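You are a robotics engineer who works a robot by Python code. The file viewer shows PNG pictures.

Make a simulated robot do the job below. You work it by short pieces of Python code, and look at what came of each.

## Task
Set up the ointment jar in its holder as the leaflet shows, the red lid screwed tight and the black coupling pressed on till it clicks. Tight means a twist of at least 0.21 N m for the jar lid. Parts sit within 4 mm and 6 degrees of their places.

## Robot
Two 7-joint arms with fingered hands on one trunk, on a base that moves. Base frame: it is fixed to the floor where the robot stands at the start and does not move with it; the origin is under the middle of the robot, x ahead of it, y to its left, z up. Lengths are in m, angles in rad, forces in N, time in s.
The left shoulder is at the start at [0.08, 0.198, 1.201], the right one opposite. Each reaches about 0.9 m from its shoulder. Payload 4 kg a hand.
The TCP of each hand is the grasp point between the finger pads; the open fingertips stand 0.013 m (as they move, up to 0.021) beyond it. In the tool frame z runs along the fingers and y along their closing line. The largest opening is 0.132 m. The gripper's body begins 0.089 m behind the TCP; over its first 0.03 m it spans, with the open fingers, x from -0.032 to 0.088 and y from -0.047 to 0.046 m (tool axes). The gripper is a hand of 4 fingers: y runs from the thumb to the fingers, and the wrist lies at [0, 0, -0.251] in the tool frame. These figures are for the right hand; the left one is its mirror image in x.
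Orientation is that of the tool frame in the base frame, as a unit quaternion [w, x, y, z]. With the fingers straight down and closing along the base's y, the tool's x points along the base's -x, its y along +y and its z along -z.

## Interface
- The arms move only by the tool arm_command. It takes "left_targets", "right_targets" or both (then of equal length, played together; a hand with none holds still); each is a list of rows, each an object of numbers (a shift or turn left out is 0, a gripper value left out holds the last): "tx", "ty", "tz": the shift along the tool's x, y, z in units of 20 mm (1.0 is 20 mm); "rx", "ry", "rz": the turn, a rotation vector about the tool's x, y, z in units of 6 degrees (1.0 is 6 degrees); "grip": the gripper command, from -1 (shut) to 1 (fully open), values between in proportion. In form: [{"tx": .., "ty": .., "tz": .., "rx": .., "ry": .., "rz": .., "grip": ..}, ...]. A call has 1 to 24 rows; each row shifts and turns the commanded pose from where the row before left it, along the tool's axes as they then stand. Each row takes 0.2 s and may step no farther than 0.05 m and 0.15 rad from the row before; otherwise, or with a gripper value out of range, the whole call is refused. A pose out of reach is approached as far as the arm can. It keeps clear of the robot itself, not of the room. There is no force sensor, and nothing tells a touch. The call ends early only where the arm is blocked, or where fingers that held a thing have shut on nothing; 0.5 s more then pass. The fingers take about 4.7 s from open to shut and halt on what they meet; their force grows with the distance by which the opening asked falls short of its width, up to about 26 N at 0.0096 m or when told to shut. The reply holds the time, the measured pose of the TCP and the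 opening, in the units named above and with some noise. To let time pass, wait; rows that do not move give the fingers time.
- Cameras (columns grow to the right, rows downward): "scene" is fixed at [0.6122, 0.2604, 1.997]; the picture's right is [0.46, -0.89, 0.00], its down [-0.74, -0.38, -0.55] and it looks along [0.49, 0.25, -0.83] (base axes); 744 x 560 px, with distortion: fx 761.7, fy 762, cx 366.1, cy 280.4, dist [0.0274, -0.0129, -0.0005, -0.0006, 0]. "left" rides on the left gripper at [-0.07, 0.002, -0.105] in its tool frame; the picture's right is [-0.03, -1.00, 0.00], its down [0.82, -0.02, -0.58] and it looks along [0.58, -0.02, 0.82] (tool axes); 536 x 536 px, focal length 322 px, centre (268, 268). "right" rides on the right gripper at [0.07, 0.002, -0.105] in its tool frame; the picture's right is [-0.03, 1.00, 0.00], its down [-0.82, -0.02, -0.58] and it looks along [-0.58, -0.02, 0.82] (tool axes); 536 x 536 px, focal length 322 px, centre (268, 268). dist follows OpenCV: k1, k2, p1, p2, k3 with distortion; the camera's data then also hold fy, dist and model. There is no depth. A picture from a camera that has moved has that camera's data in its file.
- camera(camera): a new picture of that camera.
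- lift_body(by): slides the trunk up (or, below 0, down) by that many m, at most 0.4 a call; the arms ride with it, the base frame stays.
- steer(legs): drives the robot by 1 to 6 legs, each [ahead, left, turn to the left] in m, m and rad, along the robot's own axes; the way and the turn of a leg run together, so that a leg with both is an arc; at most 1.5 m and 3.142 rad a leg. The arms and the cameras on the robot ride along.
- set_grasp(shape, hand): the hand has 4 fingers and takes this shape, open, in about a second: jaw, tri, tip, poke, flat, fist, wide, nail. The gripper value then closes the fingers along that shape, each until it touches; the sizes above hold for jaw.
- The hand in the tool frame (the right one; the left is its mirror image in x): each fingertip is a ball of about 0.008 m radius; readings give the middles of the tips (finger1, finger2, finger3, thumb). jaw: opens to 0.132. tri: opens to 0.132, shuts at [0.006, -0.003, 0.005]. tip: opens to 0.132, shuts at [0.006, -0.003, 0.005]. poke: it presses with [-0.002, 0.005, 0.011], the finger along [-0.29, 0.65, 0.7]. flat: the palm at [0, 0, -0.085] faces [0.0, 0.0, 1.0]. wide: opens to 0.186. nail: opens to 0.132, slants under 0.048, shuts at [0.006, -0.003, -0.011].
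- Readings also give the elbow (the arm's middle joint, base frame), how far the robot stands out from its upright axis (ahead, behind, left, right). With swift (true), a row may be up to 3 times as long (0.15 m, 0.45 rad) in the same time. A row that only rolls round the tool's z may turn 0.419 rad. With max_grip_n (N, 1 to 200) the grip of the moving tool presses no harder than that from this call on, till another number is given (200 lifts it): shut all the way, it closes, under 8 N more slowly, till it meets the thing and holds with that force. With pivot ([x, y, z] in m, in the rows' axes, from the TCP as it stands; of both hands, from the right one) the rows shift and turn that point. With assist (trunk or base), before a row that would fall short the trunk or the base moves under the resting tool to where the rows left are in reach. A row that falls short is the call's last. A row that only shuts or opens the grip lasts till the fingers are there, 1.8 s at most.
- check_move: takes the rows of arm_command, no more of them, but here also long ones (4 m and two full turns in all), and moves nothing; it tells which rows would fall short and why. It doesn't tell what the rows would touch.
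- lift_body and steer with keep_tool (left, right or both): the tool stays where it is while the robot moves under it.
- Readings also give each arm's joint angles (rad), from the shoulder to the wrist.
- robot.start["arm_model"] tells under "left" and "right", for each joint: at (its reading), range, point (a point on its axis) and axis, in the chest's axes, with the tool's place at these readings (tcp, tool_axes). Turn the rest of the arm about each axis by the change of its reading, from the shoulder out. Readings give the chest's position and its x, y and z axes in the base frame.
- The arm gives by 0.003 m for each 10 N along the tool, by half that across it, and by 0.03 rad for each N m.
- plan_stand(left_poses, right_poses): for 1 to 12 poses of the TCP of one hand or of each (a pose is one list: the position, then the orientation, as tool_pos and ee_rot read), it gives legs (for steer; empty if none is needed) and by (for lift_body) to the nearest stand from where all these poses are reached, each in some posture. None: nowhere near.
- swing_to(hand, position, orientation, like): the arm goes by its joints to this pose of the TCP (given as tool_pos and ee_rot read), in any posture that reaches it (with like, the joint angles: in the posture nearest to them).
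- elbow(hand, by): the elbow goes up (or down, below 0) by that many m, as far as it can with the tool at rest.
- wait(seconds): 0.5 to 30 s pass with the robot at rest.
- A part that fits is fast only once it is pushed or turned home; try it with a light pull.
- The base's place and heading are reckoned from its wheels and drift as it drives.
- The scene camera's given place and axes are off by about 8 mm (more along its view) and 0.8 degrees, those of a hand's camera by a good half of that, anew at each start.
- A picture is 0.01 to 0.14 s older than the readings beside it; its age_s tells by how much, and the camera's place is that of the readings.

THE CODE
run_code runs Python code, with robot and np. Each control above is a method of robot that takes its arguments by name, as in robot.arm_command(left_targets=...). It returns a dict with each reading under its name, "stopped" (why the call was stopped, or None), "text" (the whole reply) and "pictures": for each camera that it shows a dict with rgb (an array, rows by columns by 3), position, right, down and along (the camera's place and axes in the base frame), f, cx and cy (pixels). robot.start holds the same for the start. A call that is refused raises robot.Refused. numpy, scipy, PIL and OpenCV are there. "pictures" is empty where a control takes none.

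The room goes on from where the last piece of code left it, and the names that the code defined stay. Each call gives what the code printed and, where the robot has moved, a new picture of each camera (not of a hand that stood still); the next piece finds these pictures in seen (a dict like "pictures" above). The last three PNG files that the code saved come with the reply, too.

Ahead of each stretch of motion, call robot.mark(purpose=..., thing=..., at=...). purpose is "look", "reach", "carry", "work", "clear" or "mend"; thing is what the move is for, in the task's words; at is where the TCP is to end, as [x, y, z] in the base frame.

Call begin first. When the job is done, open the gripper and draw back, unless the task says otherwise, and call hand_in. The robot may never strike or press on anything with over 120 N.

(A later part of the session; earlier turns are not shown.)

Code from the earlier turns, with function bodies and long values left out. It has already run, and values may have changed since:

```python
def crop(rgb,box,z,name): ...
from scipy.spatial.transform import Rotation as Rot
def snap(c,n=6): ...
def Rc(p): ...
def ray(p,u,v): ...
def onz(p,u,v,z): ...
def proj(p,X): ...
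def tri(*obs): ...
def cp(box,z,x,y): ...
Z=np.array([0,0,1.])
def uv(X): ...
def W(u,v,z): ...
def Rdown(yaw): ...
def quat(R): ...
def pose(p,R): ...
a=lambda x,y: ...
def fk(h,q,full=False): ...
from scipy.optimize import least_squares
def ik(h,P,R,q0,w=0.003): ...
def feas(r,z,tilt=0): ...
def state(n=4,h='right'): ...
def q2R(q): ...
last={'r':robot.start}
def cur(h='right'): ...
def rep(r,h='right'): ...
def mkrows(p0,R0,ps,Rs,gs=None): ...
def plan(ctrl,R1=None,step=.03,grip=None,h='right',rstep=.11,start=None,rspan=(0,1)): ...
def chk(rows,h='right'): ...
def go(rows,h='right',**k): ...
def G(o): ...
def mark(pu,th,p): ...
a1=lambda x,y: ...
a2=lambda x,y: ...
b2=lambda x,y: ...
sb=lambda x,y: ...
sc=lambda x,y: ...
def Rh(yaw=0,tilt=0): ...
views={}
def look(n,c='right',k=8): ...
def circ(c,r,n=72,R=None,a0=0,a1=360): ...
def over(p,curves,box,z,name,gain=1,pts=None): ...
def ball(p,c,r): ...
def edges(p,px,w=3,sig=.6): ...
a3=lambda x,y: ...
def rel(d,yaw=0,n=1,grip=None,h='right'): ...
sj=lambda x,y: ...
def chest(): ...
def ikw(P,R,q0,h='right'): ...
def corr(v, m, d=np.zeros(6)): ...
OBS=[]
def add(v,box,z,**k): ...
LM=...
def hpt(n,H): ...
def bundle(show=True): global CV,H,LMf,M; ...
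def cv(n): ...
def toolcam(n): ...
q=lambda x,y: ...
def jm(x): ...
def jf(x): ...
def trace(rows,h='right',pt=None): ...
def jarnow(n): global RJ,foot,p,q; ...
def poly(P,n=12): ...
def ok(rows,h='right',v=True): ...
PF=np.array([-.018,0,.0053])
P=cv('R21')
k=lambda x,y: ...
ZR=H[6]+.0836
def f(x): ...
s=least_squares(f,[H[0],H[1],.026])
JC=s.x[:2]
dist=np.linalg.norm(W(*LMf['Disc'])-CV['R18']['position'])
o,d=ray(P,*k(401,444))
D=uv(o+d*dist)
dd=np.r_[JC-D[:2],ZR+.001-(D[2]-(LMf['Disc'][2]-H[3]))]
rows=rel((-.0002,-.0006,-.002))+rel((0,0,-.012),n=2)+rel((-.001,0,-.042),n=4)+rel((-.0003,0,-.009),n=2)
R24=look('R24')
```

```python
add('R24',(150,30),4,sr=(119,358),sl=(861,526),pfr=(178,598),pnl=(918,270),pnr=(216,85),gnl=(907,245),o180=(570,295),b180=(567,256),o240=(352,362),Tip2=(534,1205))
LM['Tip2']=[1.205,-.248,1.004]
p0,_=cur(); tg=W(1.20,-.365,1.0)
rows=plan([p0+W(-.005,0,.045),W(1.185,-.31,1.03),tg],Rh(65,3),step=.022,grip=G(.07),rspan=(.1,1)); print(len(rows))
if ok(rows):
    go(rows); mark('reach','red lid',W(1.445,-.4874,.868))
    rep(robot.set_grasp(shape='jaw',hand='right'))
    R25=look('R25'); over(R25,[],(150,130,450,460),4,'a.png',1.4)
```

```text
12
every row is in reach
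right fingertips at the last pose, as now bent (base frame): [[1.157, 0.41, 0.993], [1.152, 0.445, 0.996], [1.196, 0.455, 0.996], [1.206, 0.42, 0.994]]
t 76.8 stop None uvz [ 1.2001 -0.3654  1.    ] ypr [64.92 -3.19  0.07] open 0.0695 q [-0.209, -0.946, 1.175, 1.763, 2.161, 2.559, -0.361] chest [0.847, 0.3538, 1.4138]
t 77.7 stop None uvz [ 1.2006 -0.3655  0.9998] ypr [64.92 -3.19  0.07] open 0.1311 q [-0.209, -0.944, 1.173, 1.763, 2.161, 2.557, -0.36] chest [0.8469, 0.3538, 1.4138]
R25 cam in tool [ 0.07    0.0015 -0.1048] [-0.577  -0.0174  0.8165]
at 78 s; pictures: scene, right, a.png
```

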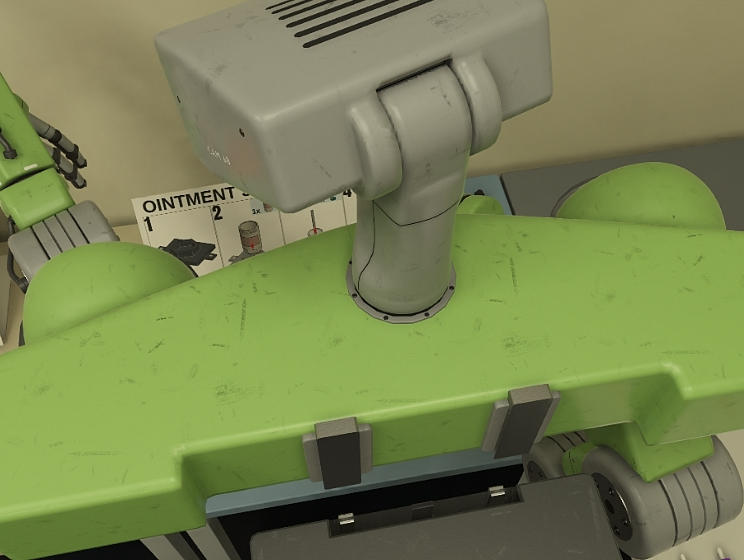

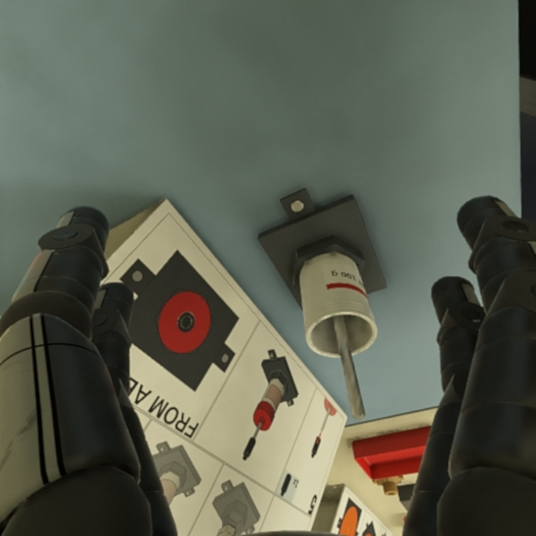

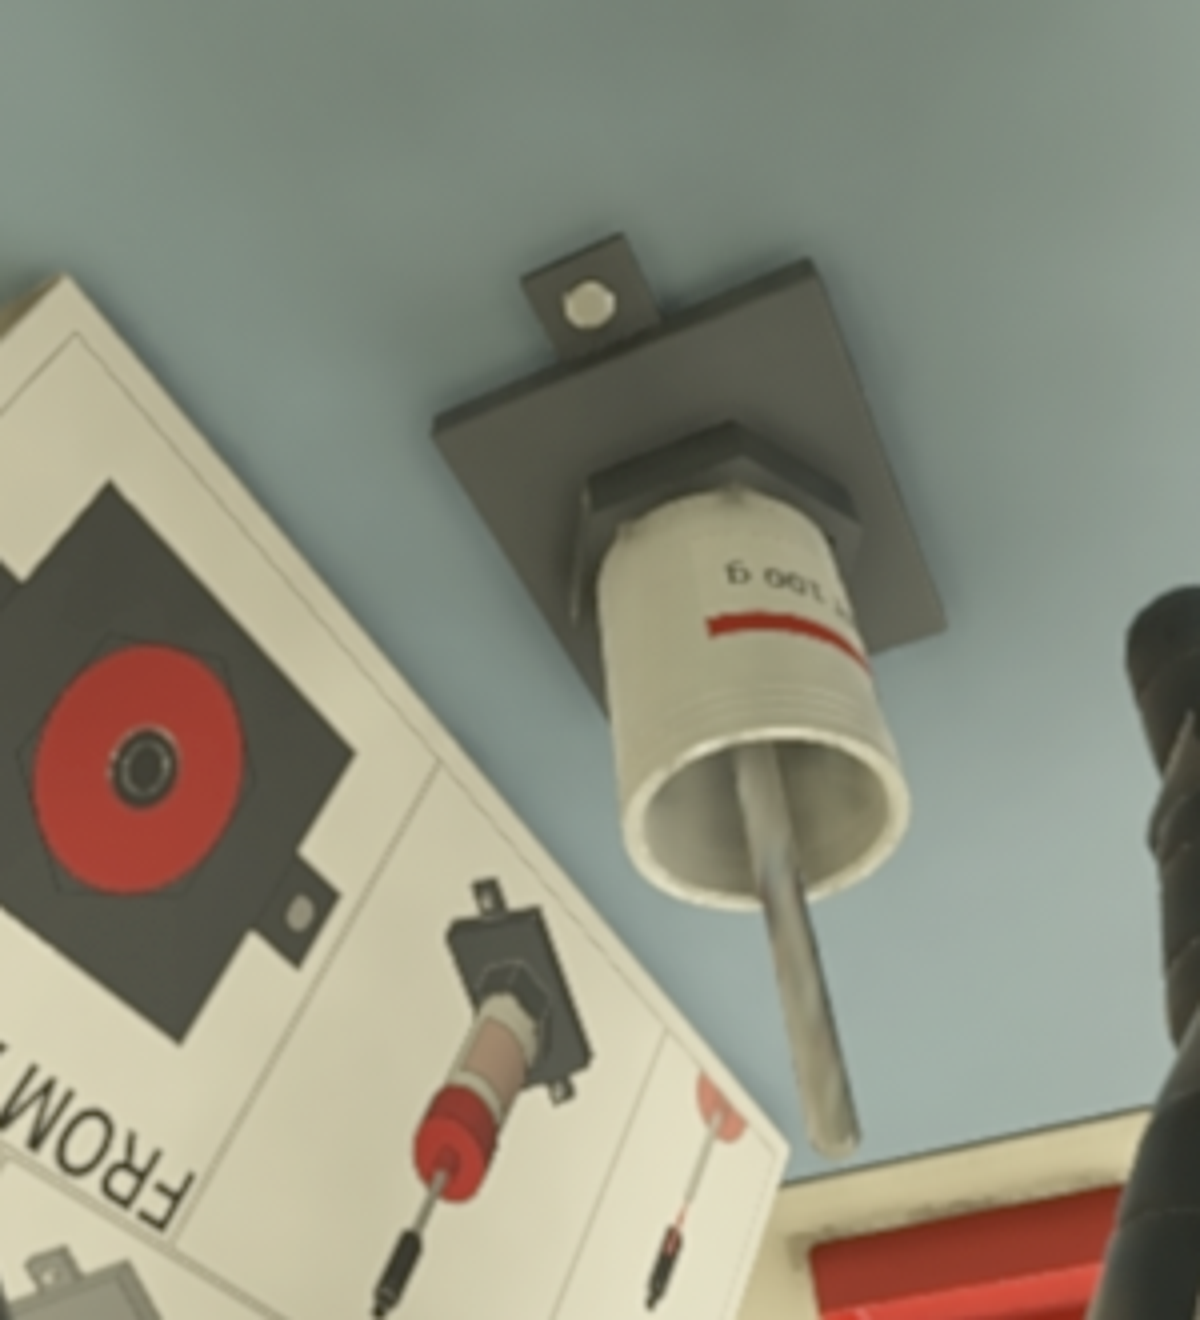

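```python
add('R25',(150,130),4,sr=(589,304),Leaf=(66,274),pfr=(433,437),pnr=(816,274),pnl=(947,629),gnr=(807,256),b240=(732,419),o240=(738,454),Tip2=(835,1151))
bundle()
lid=W(*LMf['Hole'][:2],H[3]+.0157); tg=lid+Z*.04
rows=plan([W(1.24,-.47,.99),W(1.41,-.49,.965),tg],Rh(140),step=.03,grip=G(.075),rspan=(0,.95)); print(len(rows))
if ok(rows):
    go(rows); R26=look('R26'); over(R26,[],(160,110,400,330),5,'a.png',1.3)
```

```text
M [ 0.006  -0.0033  0.0012  0.0109 -0.0091  0.0052 -0.0003] 
sd [0.0006 0.0004 0.0007 0.0013 0.0013 0.0014 0.0023] 
H [ 1.2059 -0.2481 -0.0026  0.8519  0.0441  0.0541  0.8607  0.0344  0.0277
  0.8753  0.0669  0.8576] 
sd [0.0005 0.0003 0.0018 0.0007 0.0002 0.0002 0.0005 0.0001 0.0001 0.0005
 0.0002 0.0006]
{'Leaf': array([ 1.3004, -0.3697,  0.8554]), 'Hole': array([ 1.4448, -0.4873,  0.8771]), 'Coup': array([ 1.5366, -0.5282,  0.8842]), 'Tip': array([ 1.5501, -0.4299,  0.9749]), 'Dot1': array([ 1.3309, -0.3438,  0.9113]), 'Disc': array([ 1.55  , -0.4298,  0.857 ]), 'Tip2': array([ 1.2057, -0.2476,  1.0058])}
{'R24': array([ 0.0001, -0.0003,  0.0004, -0.0011, -0.0003,  0.0006]), 'R25': array([-0.0002, -0.0002, -0.0001, -0.0002, -0.0001, -0.0001]), 'R3': array([ 0.    ,  0.0003,  0.    ,  0.0003,  0.0011, -0.0004]), 'R5': array([ 0.0002, -0.0001, -0.0002,  0.0002,  0.0005, -0.0004]), 'R6': array([-0.0003, -0.0004, -0.0001, -0.0005,  0.0011, -0.0009]), 'R7': array([-0.0001,  0.0001,  0.0002,  0.0007,  0.0001,  0.0003])}
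rms 0.794119818218119 [(('R21', 'Hole'), array([-0.5,  5.6]))]
16
every row is in reach
right fingertips at the last pose, as now bent (base frame): [[1.46, 0.408, 0.903], [1.424, 0.41, 0.902], [1.432, 0.558, 0.902], [1.468, 0.557, 0.902]]
t 80.1 stop stopped in row 8 (left hand): the arm was blocked; the commanded pose is now the measured one uvz [ 1.2709 -0.4619  0.9864] ypr [95.01 -2.08 -0.45] open 0.075 q [0.147, -0.775, 1.346, 1.333, 2.234, 2.452, -1.164] chest [0.8466, 0.3536, 1.4139]
R26 cam in tool [ 0.0686  0.0008 -0.1031] [-0.5778 -0.0143  0.8161]
at 80 s; pictures: scene, right, a.png
```

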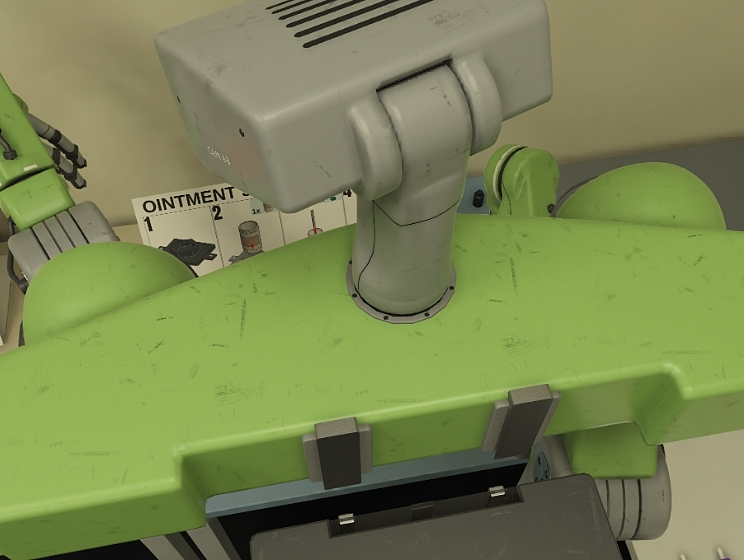

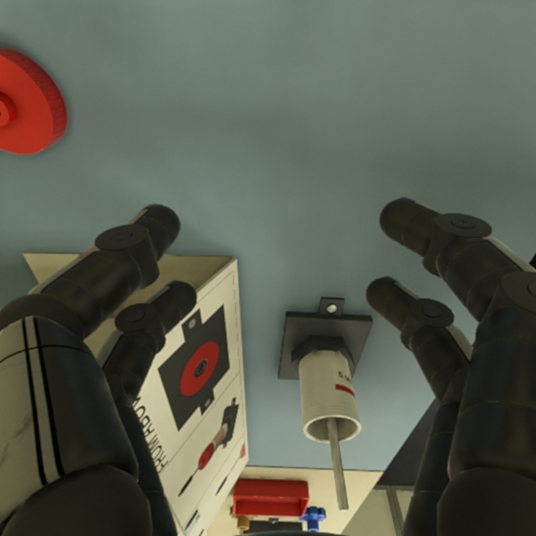

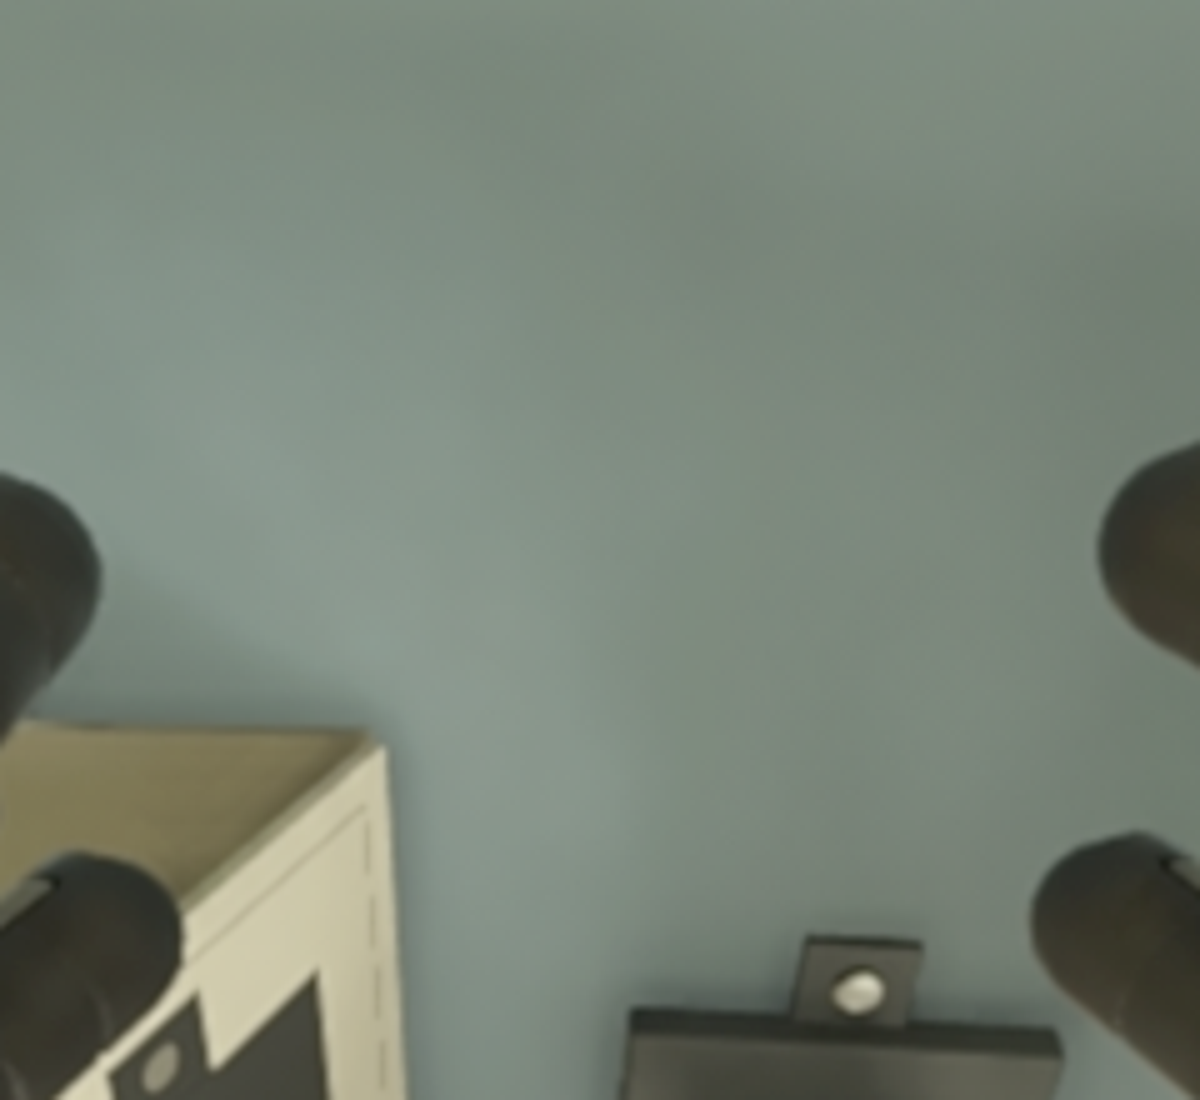

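```python
print(last['r']['text'])
p=snap('left',2); over(p,[],(0,0,536,536),1.3,'a.png')
over(R26,[],(260,285,400,525),5,'b.png',1.4)
```

```text
t: 80.1
left_tool_pos: [1.0167, 0.9878, 1.2156]
left_ee_rot: [0.0, -0.319, 0.948, 0.0]
left_opening: 0.1319
left_shape: jaw
left_fingertips: [[-0.0181, 0.0739, 0.0046], [0.0186, 0.0745, 0.0044], [0.018, -0.0735, 0.005], [-0.0178, -0.0738, 0.0056]]
left_joint angles: [0.436, 0.363, 1.627, 0.065, 1.265, -2.829, 2.398]
left_elbow: [0.8835, 0.7347, 1.3545]
right_tool_pos: [1.2923, 0.3982, 0.9864]
right_ee_rot: [-0.011, 0.914, -0.406, -0.015]
right_opening: 0.075
right_shape: jaw
right_fingertips: [[0.018, 0.0453, 0.0056], [-0.0178, 0.0451, 0.0048], [-0.0178, -0.0443, 0.0054], [0.0176, -0.0461, 0.0052]]
right_joint angles: [0.147, -0.775, 1.346, 1.333, 2.234, 2.452, -1.164]
right_elbow: [1.0337, 0.2452, 1.1709]
right joints allow a turn about the tool's z of: [4.363, -0.349]
trunk travel left (down, up): [-0.823, 0.017]
robot x, y, heading: [0.8453, 0.3517, 0.651]
stands out: [0.616, 0.275, 0.487, 0.332]
chest position: [0.8466, 0.3536, 1.4139]
chest axes: [[0.7961, 0.6052, -0.0013], [-0.6052, 0.7961, -0.0007], [0.0006, 0.0013, 1.0]]
stopped in row 8 (left hand): the arm was blocked; the commanded pose is now the measured one
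at 80 s; pictures: a.png, b.png
```

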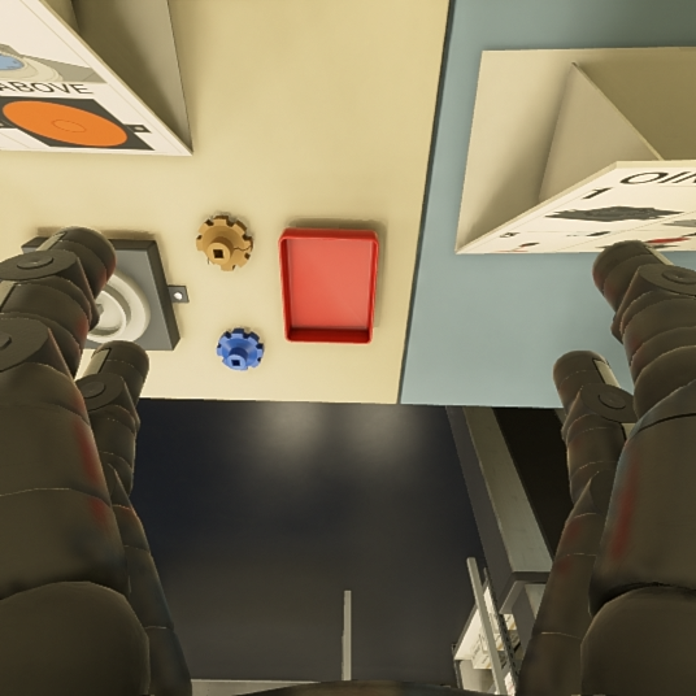

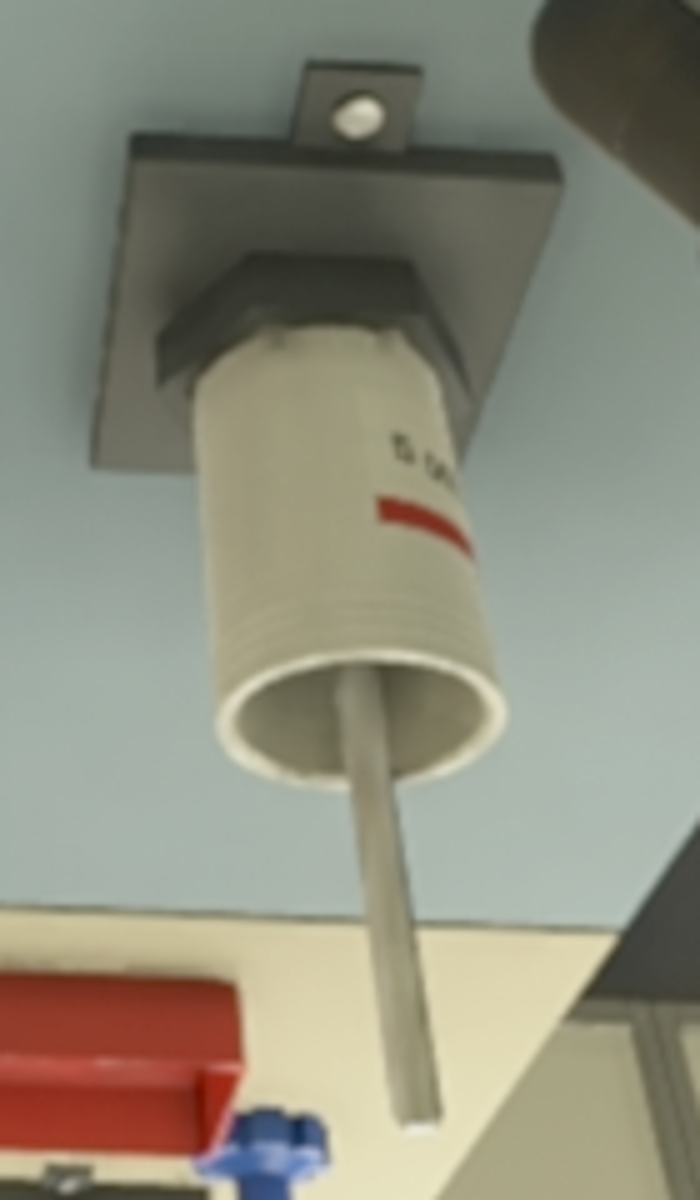

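```python
OBS[:]=[o for o in OBS if o[:2]!=('R21','Hole')]
add('R26',(260,285),5,sr=(358,117),pfr=(128,159),pnr=(563,184),pfl=(88,467),gfr=(130,134),gnr=(556,155),Tip2=(419,1128)); add('R26',(160,110),5,Leaf=(386,746),Dot1=(161,1067))
bundle(False); print(LMf['Tip2'],H[:2])
def elb(q):
    pts=fk('right',q,True)[2]; c=pts[2]; a=np.array([np.sin(q[0]),np.cos(q[0]),0]); b=np.array([np.cos(q[0]),-np.sin(q[0]),0]); return (c+.06*a-.05*b)[:2].round(3)
for n in('R2','R3','R6','R15','R16','R25','R26'): print(n,views[n]['q'][:4],elb(views[n]['q']))
rows=plan([W(1.41,-.48,.965),tg],Rh(140),step=.025,rspan=(0,.95)); print(len(rows)); ok(rows); trace(rows)
```

```text
[ 1.2059 -0.2476  1.0058] [ 1.2061 -0.248 ]
R2 [-0.054, -1.133, 1.391, 1.749] [-0.129 -0.15 ]
R3 [-0.061, -0.857, 0.834, 1.838] [-0.104 -0.15 ]
R6 [-0.101, -1.084, 1.351, 1.747] [-0.127 -0.159]
R15 [0.098, -0.846, 1.199, 1.745] [-0.093 -0.122]
R16 [0.115, -0.831, 1.197, 1.733] [-0.09  -0.119]
R25 [-0.209, -0.944, 1.173, 1.763] [-0.118 -0.179]
R26 [0.147, -0.775, 1.346, 1.333] [-0.08  -0.115]
10
every row is in reach
right fingertips at the last pose, as now bent (base frame): [[1.461, 0.437, 0.901], [1.425, 0.439, 0.902], [1.43, 0.529, 0.902], [1.466, 0.528, 0.902]]
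[ 1.283 -0.464  0.984] [ 1.282 -0.472  1.235] [ 0.14 -0.7   1.34  1.26  2.24  2.44 -1.21] 0.0
[ 1.3   -0.466  0.981] [ 1.3   -0.474  1.232] [ 0.14 -0.63  1.32  1.19  2.25  2.42 -1.26] 0.0
[ 1.321 -0.468  0.977] [ 1.32  -0.475  1.228] [ 0.14 -0.54  1.3   1.11  2.27  2.39 -1.33] 0.0
[ 1.343 -0.472  0.971] [ 1.343 -0.477  1.222] [ 0.13 -0.43  1.26  1.02  2.29  2.35 -1.4 ] 0.0
[ 1.366 -0.475  0.963] [ 1.366 -0.479  1.214] [ 0.13 -0.32  1.2   0.94  2.32  2.29 -1.46] 0.0
[ 1.389 -0.478  0.954] [ 1.389 -0.481  1.205] [ 0.13 -0.21  1.13  0.86  2.36  2.23 -1.52] 0.0
[ 1.409 -0.481  0.943] [ 1.409 -0.483  1.194] [ 0.13 -0.1   1.05  0.79  2.39  2.16 -1.58] 0.0
[ 1.425 -0.484  0.93 ] [ 1.426 -0.485  1.181] [ 0.13 -0.01  0.98  0.73  2.43  2.09 -1.62] 0.0
[ 1.438 -0.486  0.918] [ 1.438 -0.486  1.169] [ 0.13  0.06  0.91  0.68  2.47  2.03 -1.66] 0.0
[ 1.445 -0.487  0.908] [ 1.445 -0.487  1.159] [ 0.13  0.11  0.85  0.65  2.49  1.98 -1.65] 0.0
at 80 s; pictures: scene
```

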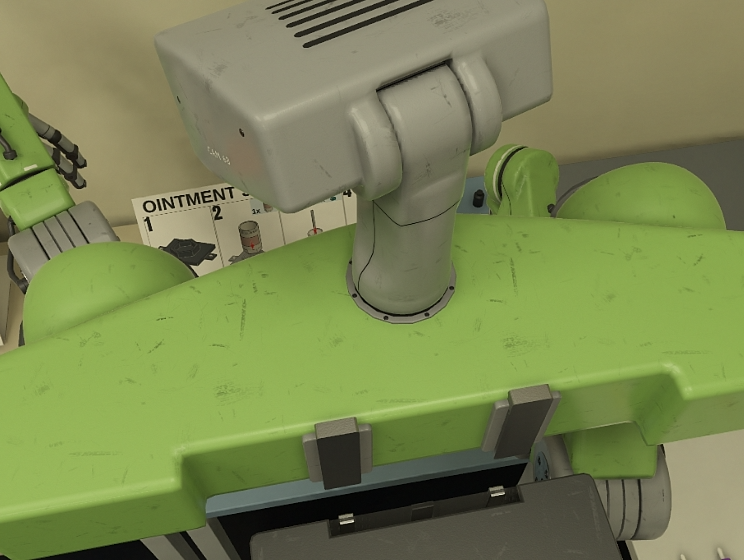

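```python
go(rows); R27=look('R27'); over(R27,[],(160,110,400,330),5,'a.png',1.3)
```

```text
t 82.6 stop None uvz [ 1.446  -0.4861  0.9062] ypr [139.81  -0.34   0.01] open 0.075 q [0.129, 0.087, 0.873, 0.663, 2.491, 1.99, -1.651] chest [0.8493, 0.3552, 1.4128]
R27 cam in tool [ 0.0698  0.0013 -0.1036] [-0.5796 -0.0168  0.8147]
at 83 s; pictures: scene, right, a.png
```

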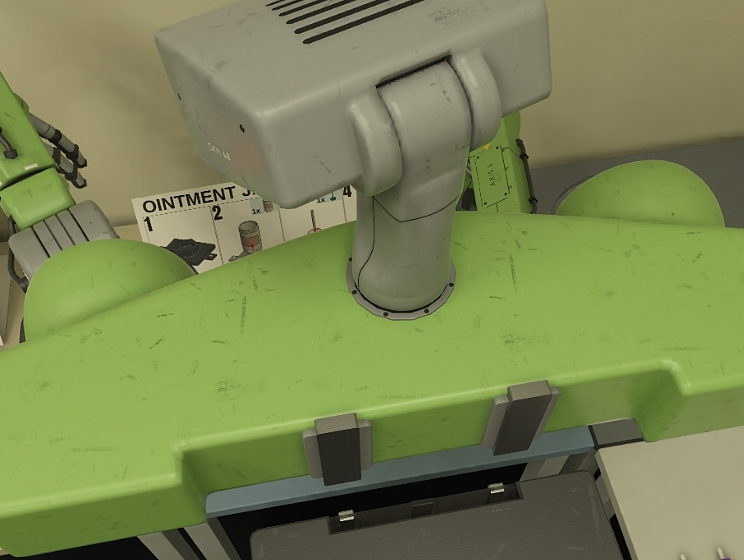

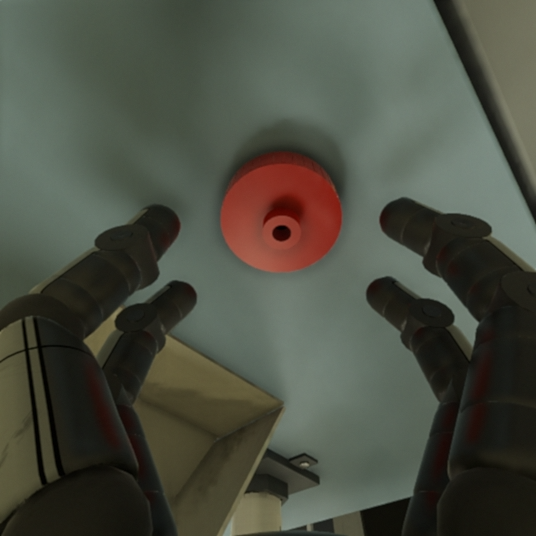

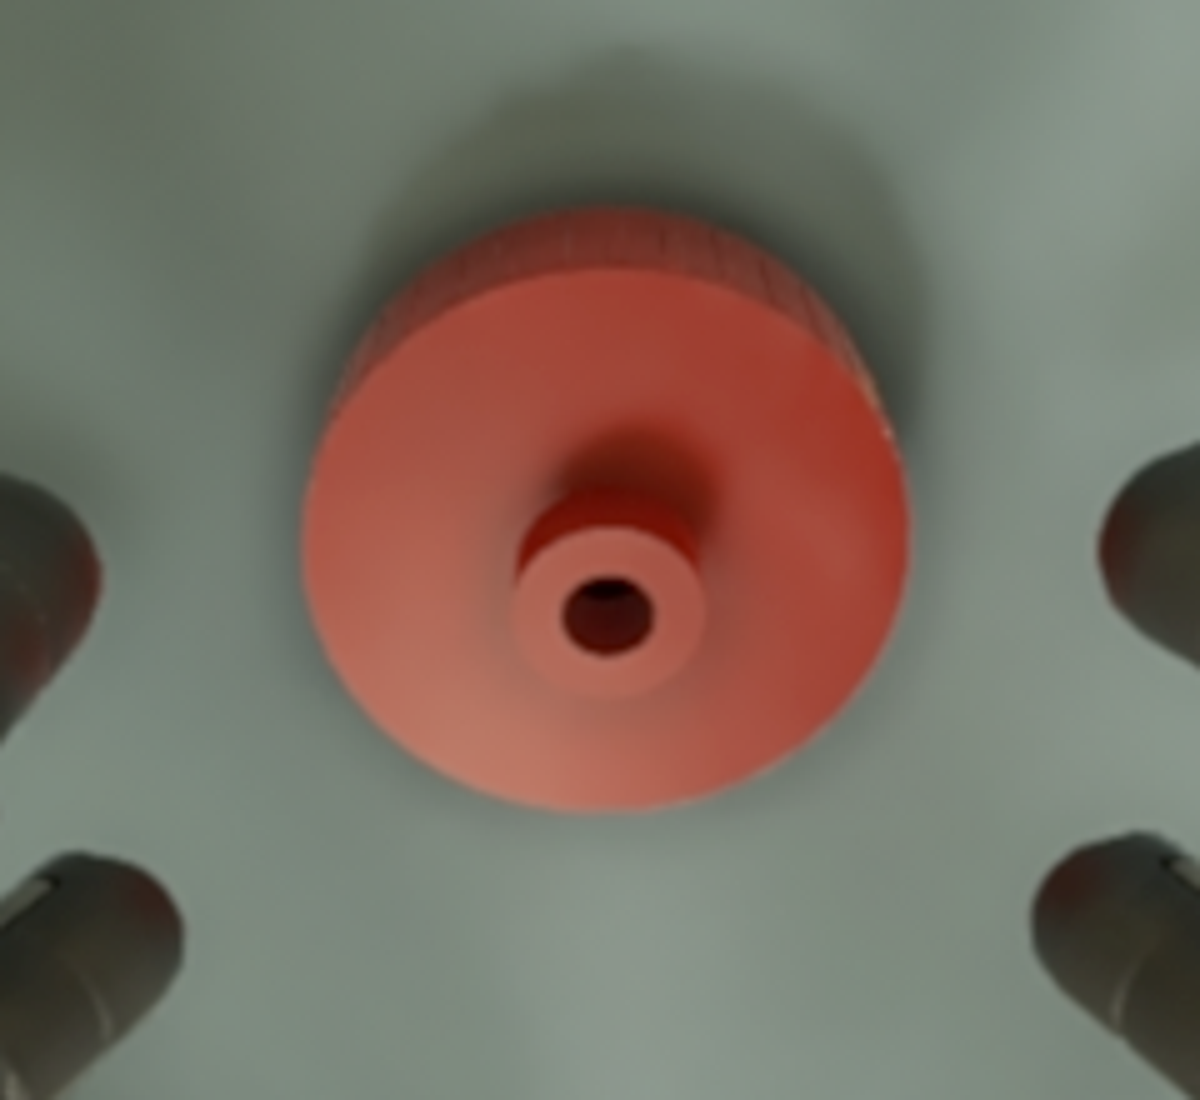

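```python
add('R27',(160,110),5,Hole=(608,617)); add('R27',(0,0),1,sr=(303.5,464))
bundle(); P=cv('R27'); k=lambda x,y:cp((160,110),5,x,y); hc=LMf['Hole']
def f(x):
    zt_,r,zb,rh,rb=x
    g=lambda q,z,r:np.linalg.norm(onz(P,*k(*q),z)-W(hc[0],hc[1],z))-r
    return [g(q,zt_,r) for q in((300,540),(912,535),(605,814),(605,268))]+[g((608,206),zb,r)]+[g(q,hc[2],rh) for q in((561,617),(655,615))]+[g(q,hc[2],rb) for q in((511,612),(706,610))]
s=least_squares(f,[.87,.029,.852,.004,.009]); print(s.x,s.fun); LD=s.x
d=uv(W(hc[0],hc[1],H[3]+.0152)-P['tcp']); print(d)
p0,_=cur()
rows=mkrows(p0,P['R'],[p0+W(*d)*t for t in(.25,.55,.8,.95,1)],[Rh(140)]*5,[G(.06)]*5)
if ok(rows):
    go(rows); R28=look('R28'); P=cv('R28'); print(P['R'].T@(W(*hc)-P['tcp']))
    over(P,[circ(W(*hc),LD[3],20),circ(W(hc[0],hc[1],LD[0]),LD[1])],(150,140,410,360),5,'a.png',1.3)
```

```text
M [ 0.0059 -0.0034  0.0012  0.0103 -0.0094  0.0043 -0.0007] 
sd [0.0005 0.0003 0.0006 0.0013 0.0012 0.0013 0.0023] 
H [ 1.206  -0.2479 -0.002   0.8518  0.0442  0.0542  0.8604  0.0345  0.0277
  0.8751  0.067   0.8572] 
sd [0.0004 0.0003 0.0017 0.0006 0.0002 0.0002 0.0004 0.0001 0.0001 0.0004
 0.0002 0.0005]
{'Leaf': array([ 1.3003, -0.3696,  0.8557]), 'Hole': array([ 1.4452, -0.4872,  0.8775]), 'Coup': array([ 1.5367, -0.528 ,  0.8845]), 'Tip': array([ 1.5501, -0.4298,  0.9751]), 'Dot1': array([ 1.3312, -0.3437,  0.9113]), 'Disc': array([ 1.5499, -0.4296,  0.8574]), 'Tip2': array([ 1.2058, -0.2475,  1.0058])}
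{'R26': array([-0.0003, -0.0004,  0.0001, -0.0004,  0.0009,  0.0012]), 'R27': array([-0.0001, -0.0005,  0.0003, -0.0003,  0.0015,  0.0015]), 'R3': array([ 0.    ,  0.0003,  0.    ,  0.0002,  0.0007, -0.0005]), 'R5': array([ 0.0001, -0.    , -0.0001,  0.0001,  0.0004, -0.0007]), 'R6': array([-0.0002, -0.0004, -0.0001, -0.0007,  0.0008, -0.001 ]), 'R7': array([-0.0001,  0.    ,  0.0001,  0.0004,  0.0001,  0.0002])}
rms 0.7168589587930058 [(('R10', 'o240'), array([-2.2,  0.5]))]
[0.8687 0.0299 0.8506 0.0044 0.0091] [ 0.0001 -0.0002  0.      0.      0.      0.     -0.      0.     -0.    ]
[-0.0004 -0.001  -0.039 ]
every row is in reach
right fingertips at the last pose, as now bent (base frame): [[1.462, 0.436, 0.862], [1.426, 0.438, 0.862], [1.431, 0.528, 0.862], [1.467, 0.527, 0.862]]
t 84.1 stop None uvz [ 1.445  -0.4876  0.8662] ypr [139.81   0.35   0.33] open 0.0596 q [0.127, 0.131, 0.75, 0.649, 2.553, 1.847, -1.578] chest [0.8492, 0.355, 1.4128]
R28 cam in tool [ 0.0714  0.0027 -0.105 ] [-0.5782 -0.0169  0.8158]
[-0.0007 -0.0009 -0.011 ]
at 84 s; pictures: scene, right, a.png
```

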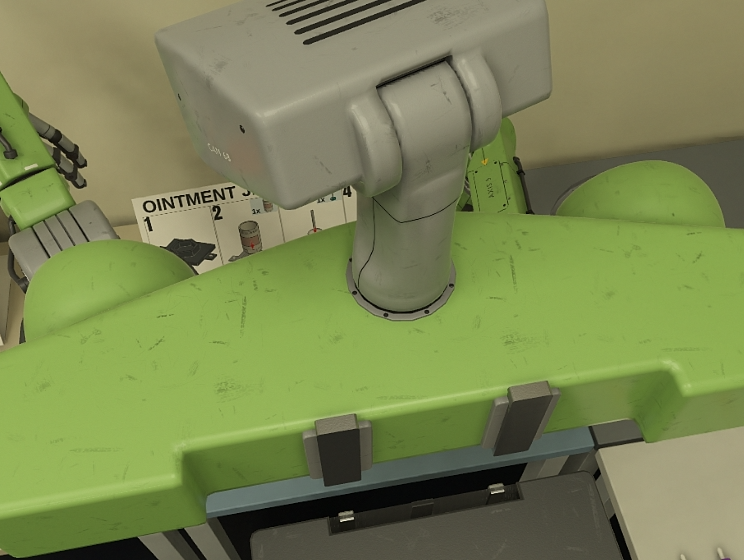

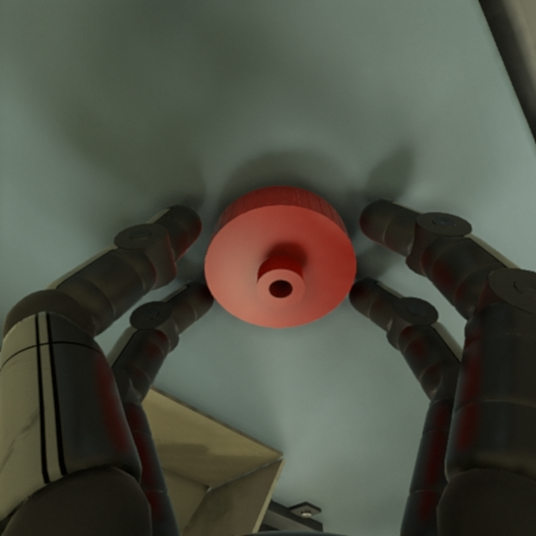

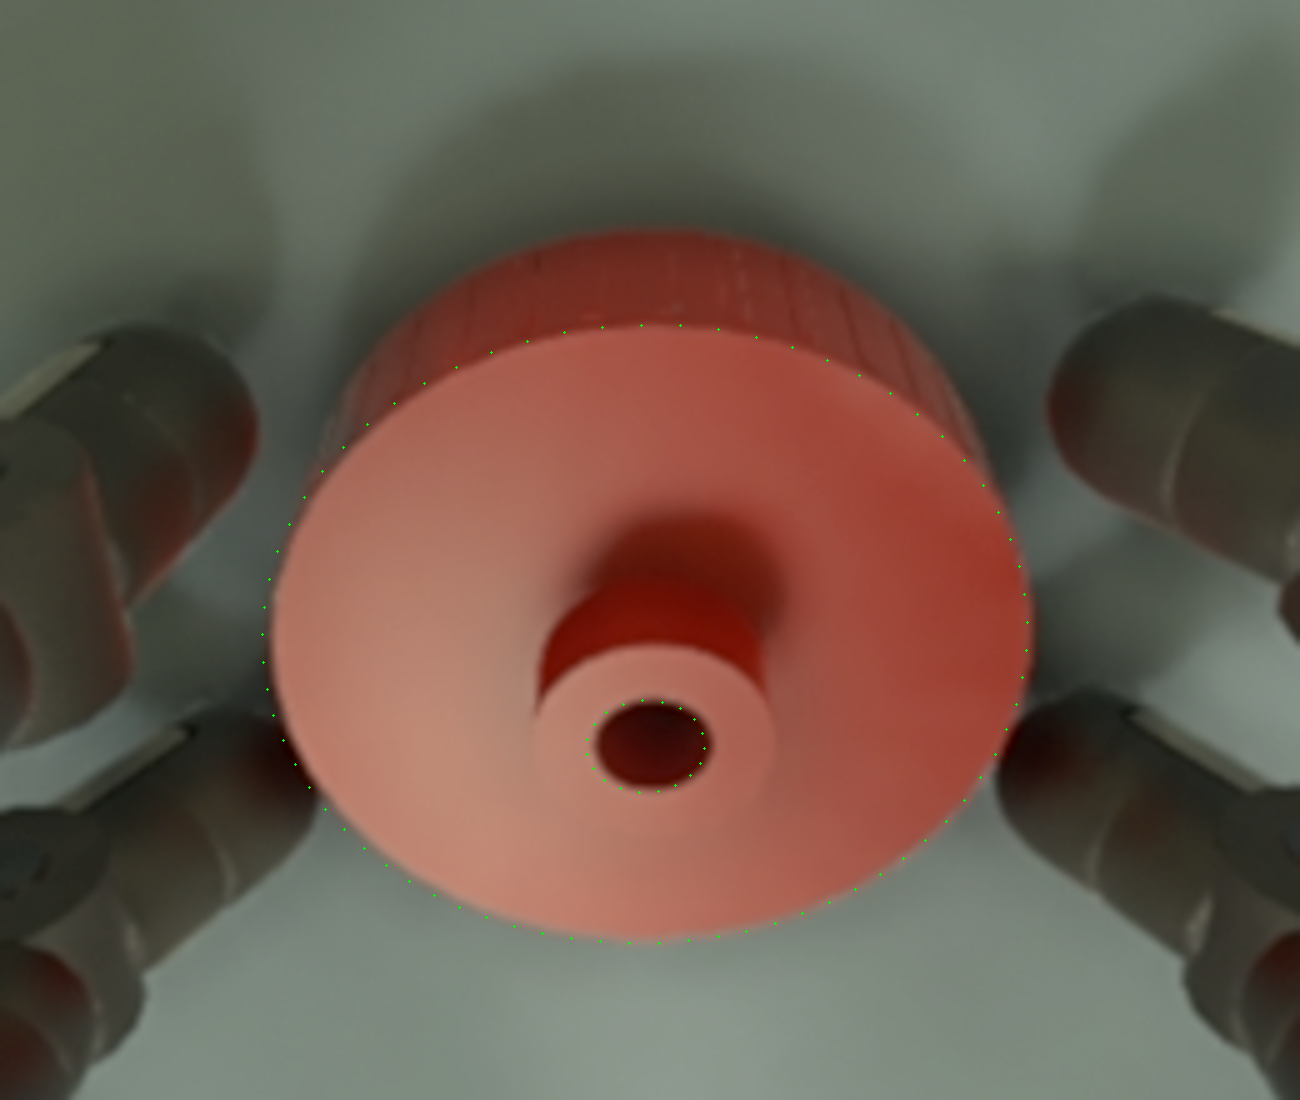

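```python
add('R28',(150,140),5,Hole=(654,745))
go([dict(tx=-.0006/.02,ty=-.0002/.02,grip=G(.054)),dict(grip=G(.0405))])
R29=look('R29',k=3); print(R29['tips']); over(R29,[],(150,140,410,360),5,'a.png',1.3)
if .044<last['r']['right_opening']<.053:
    mark('carry','red lid',W(H[0],H[1],.945))
    go(rel((-.002,0.001,.014),n=3)); R30=look('R30',k=6); print(R30['tips']); over(R30,[],(150,140,410,360),5,'b.png',1.3)
```

```text
t 85.5 stop None uvz [ 1.4449 -0.4868  0.8674] ypr [139.81   0.35   0.33] open 0.0436 q [0.127, 0.126, 0.754, 0.653, 2.552, 1.848, -1.578] chest [0.8493, 0.3551, 1.4128]
R29 cam in tool [ 0.0704  0.004  -0.1039] [-0.5779 -0.0183  0.8159]
[[ 0.0181  0.0291  0.0051]
 [-0.0189  0.0281  0.0042]
 [-0.0179 -0.0293  0.0037]
 [ 0.0189 -0.0286  0.0037]]
at 85 s; pictures: scene, right, a.png
```

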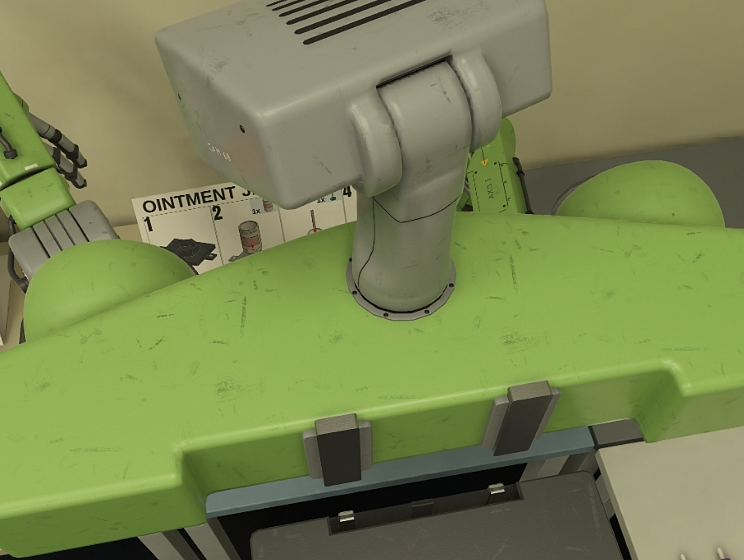

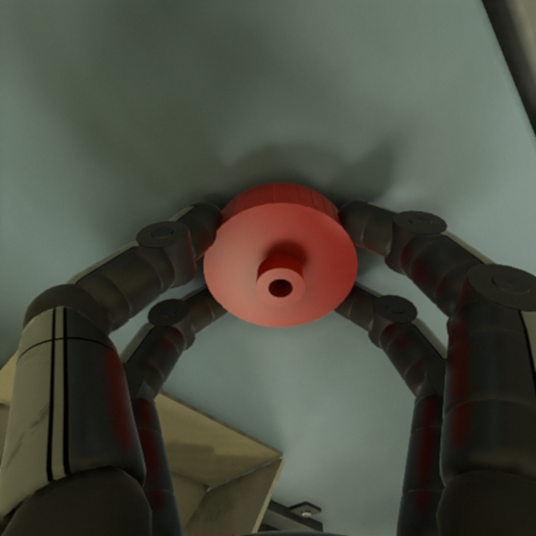

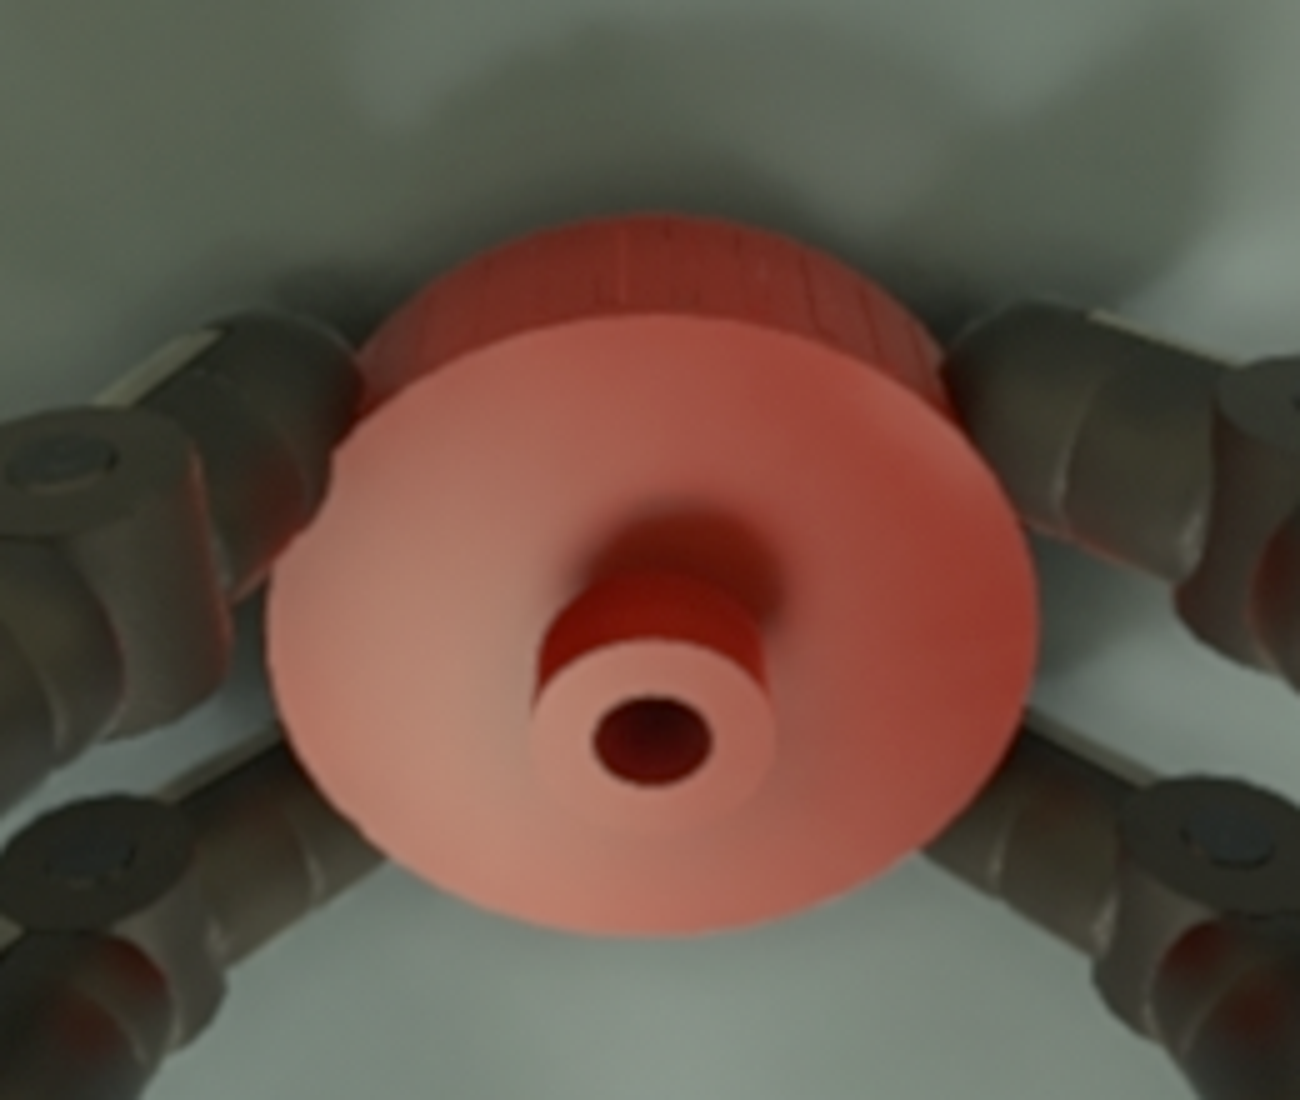

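```python
mark('carry','red lid',W(H[0],H[1],.945))
go(rel((-.004,0.001,.016),n=3)); R30=look('R30',k=6); print(R30['tips']); over(R30,[],(150,140,410,360),5,'b.png',1.3)
def lidfit(n,x0=None,name='a.png',hole=True):
    p=toolcam(n); x=np.array([0,0,-.003,0,0]) if x0 is None else np.array(x0); hb=hc[2]-LD[0]; hs=LD[0]-LD[2]
    def curves(x):
        R=Rot.from_rotvec([x[3],x[4],0]).as_matrix(); c=x[:3]
        C=[circ(c,LD[1],14,R,-35,35),circ(c,LD[1],8,R,80,105),circ(c,LD[1],8,R,255,280),circ(c,LD[1],14,R,145,215),circ(c+R[:,2]*hs,LD[1],14,R,-35,35)]
        if hole: C+=[circ(c-R[:,2]*hb,LD[3],20,R)]
        return C
    for w in(5,2.5,1.5):
        E=[];N=[]
        for C in curves(x):
            px=proj(p,C); e,st=edges(p,px,w); t=np.gradient(px,axis=0); t/=np.linalg.norm(t,axis=1)[:,None]; E.append(e);N.append(np.c_[t[:,1],-t[:,0]])
        E=np.vstack(E);N=np.vstack(N)
        s=least_squares(lambda x:((proj(p,np.vstack(curves(x)))-E)*N).sum(1),x,x_scale=[.001]*3+[.02]*2,loss='soft_l1',f_scale=.3); x=s.x
    print(n,'lid top in tool',x[:3],'tilt',np.degrees(x[3:]),'rms',s.fun.std().round(2))
    if name: over(p,curves(x),(150,140,410,360),5,name,1.3)
    return x
x28=lidfit('R28',name=None); x29=lidfit('R29',name=None); x30=lidfit('R30')
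```

```text
t 86.5 stop None uvz [ 1.4393 -0.4867  0.884 ] ypr [139.69   0.35   0.1 ] open 0.044 q [0.127, 0.079, 0.819, 0.682, 2.52, 1.913, -1.609] chest [0.849, 0.3549, 1.4128]
R30 cam in tool [ 0.0707  0.0022 -0.1035] [-0.577  -0.0129  0.8166]
[[ 0.0181  0.0291  0.0051]
 [-0.0176  0.0279  0.0048]
 [-0.0173 -0.0291  0.006 ]
 [ 0.0194 -0.0299  0.0049]]
R28 lid top in tool [-0.0013 -0.0003 -0.0013] tilt [ 0.1733 -0.2364] rms 0.2
R29 lid top in tool [ 0.0002 -0.0004 -0.0026] tilt [-0.1904  0.2173] rms 0.15
R30 lid top in tool [ 0.0002 -0.0007 -0.0023] tilt [ 0.1733 -0.029 ] rms 0.28
at 87 s; pictures: scene, right, b.png, a.png
```

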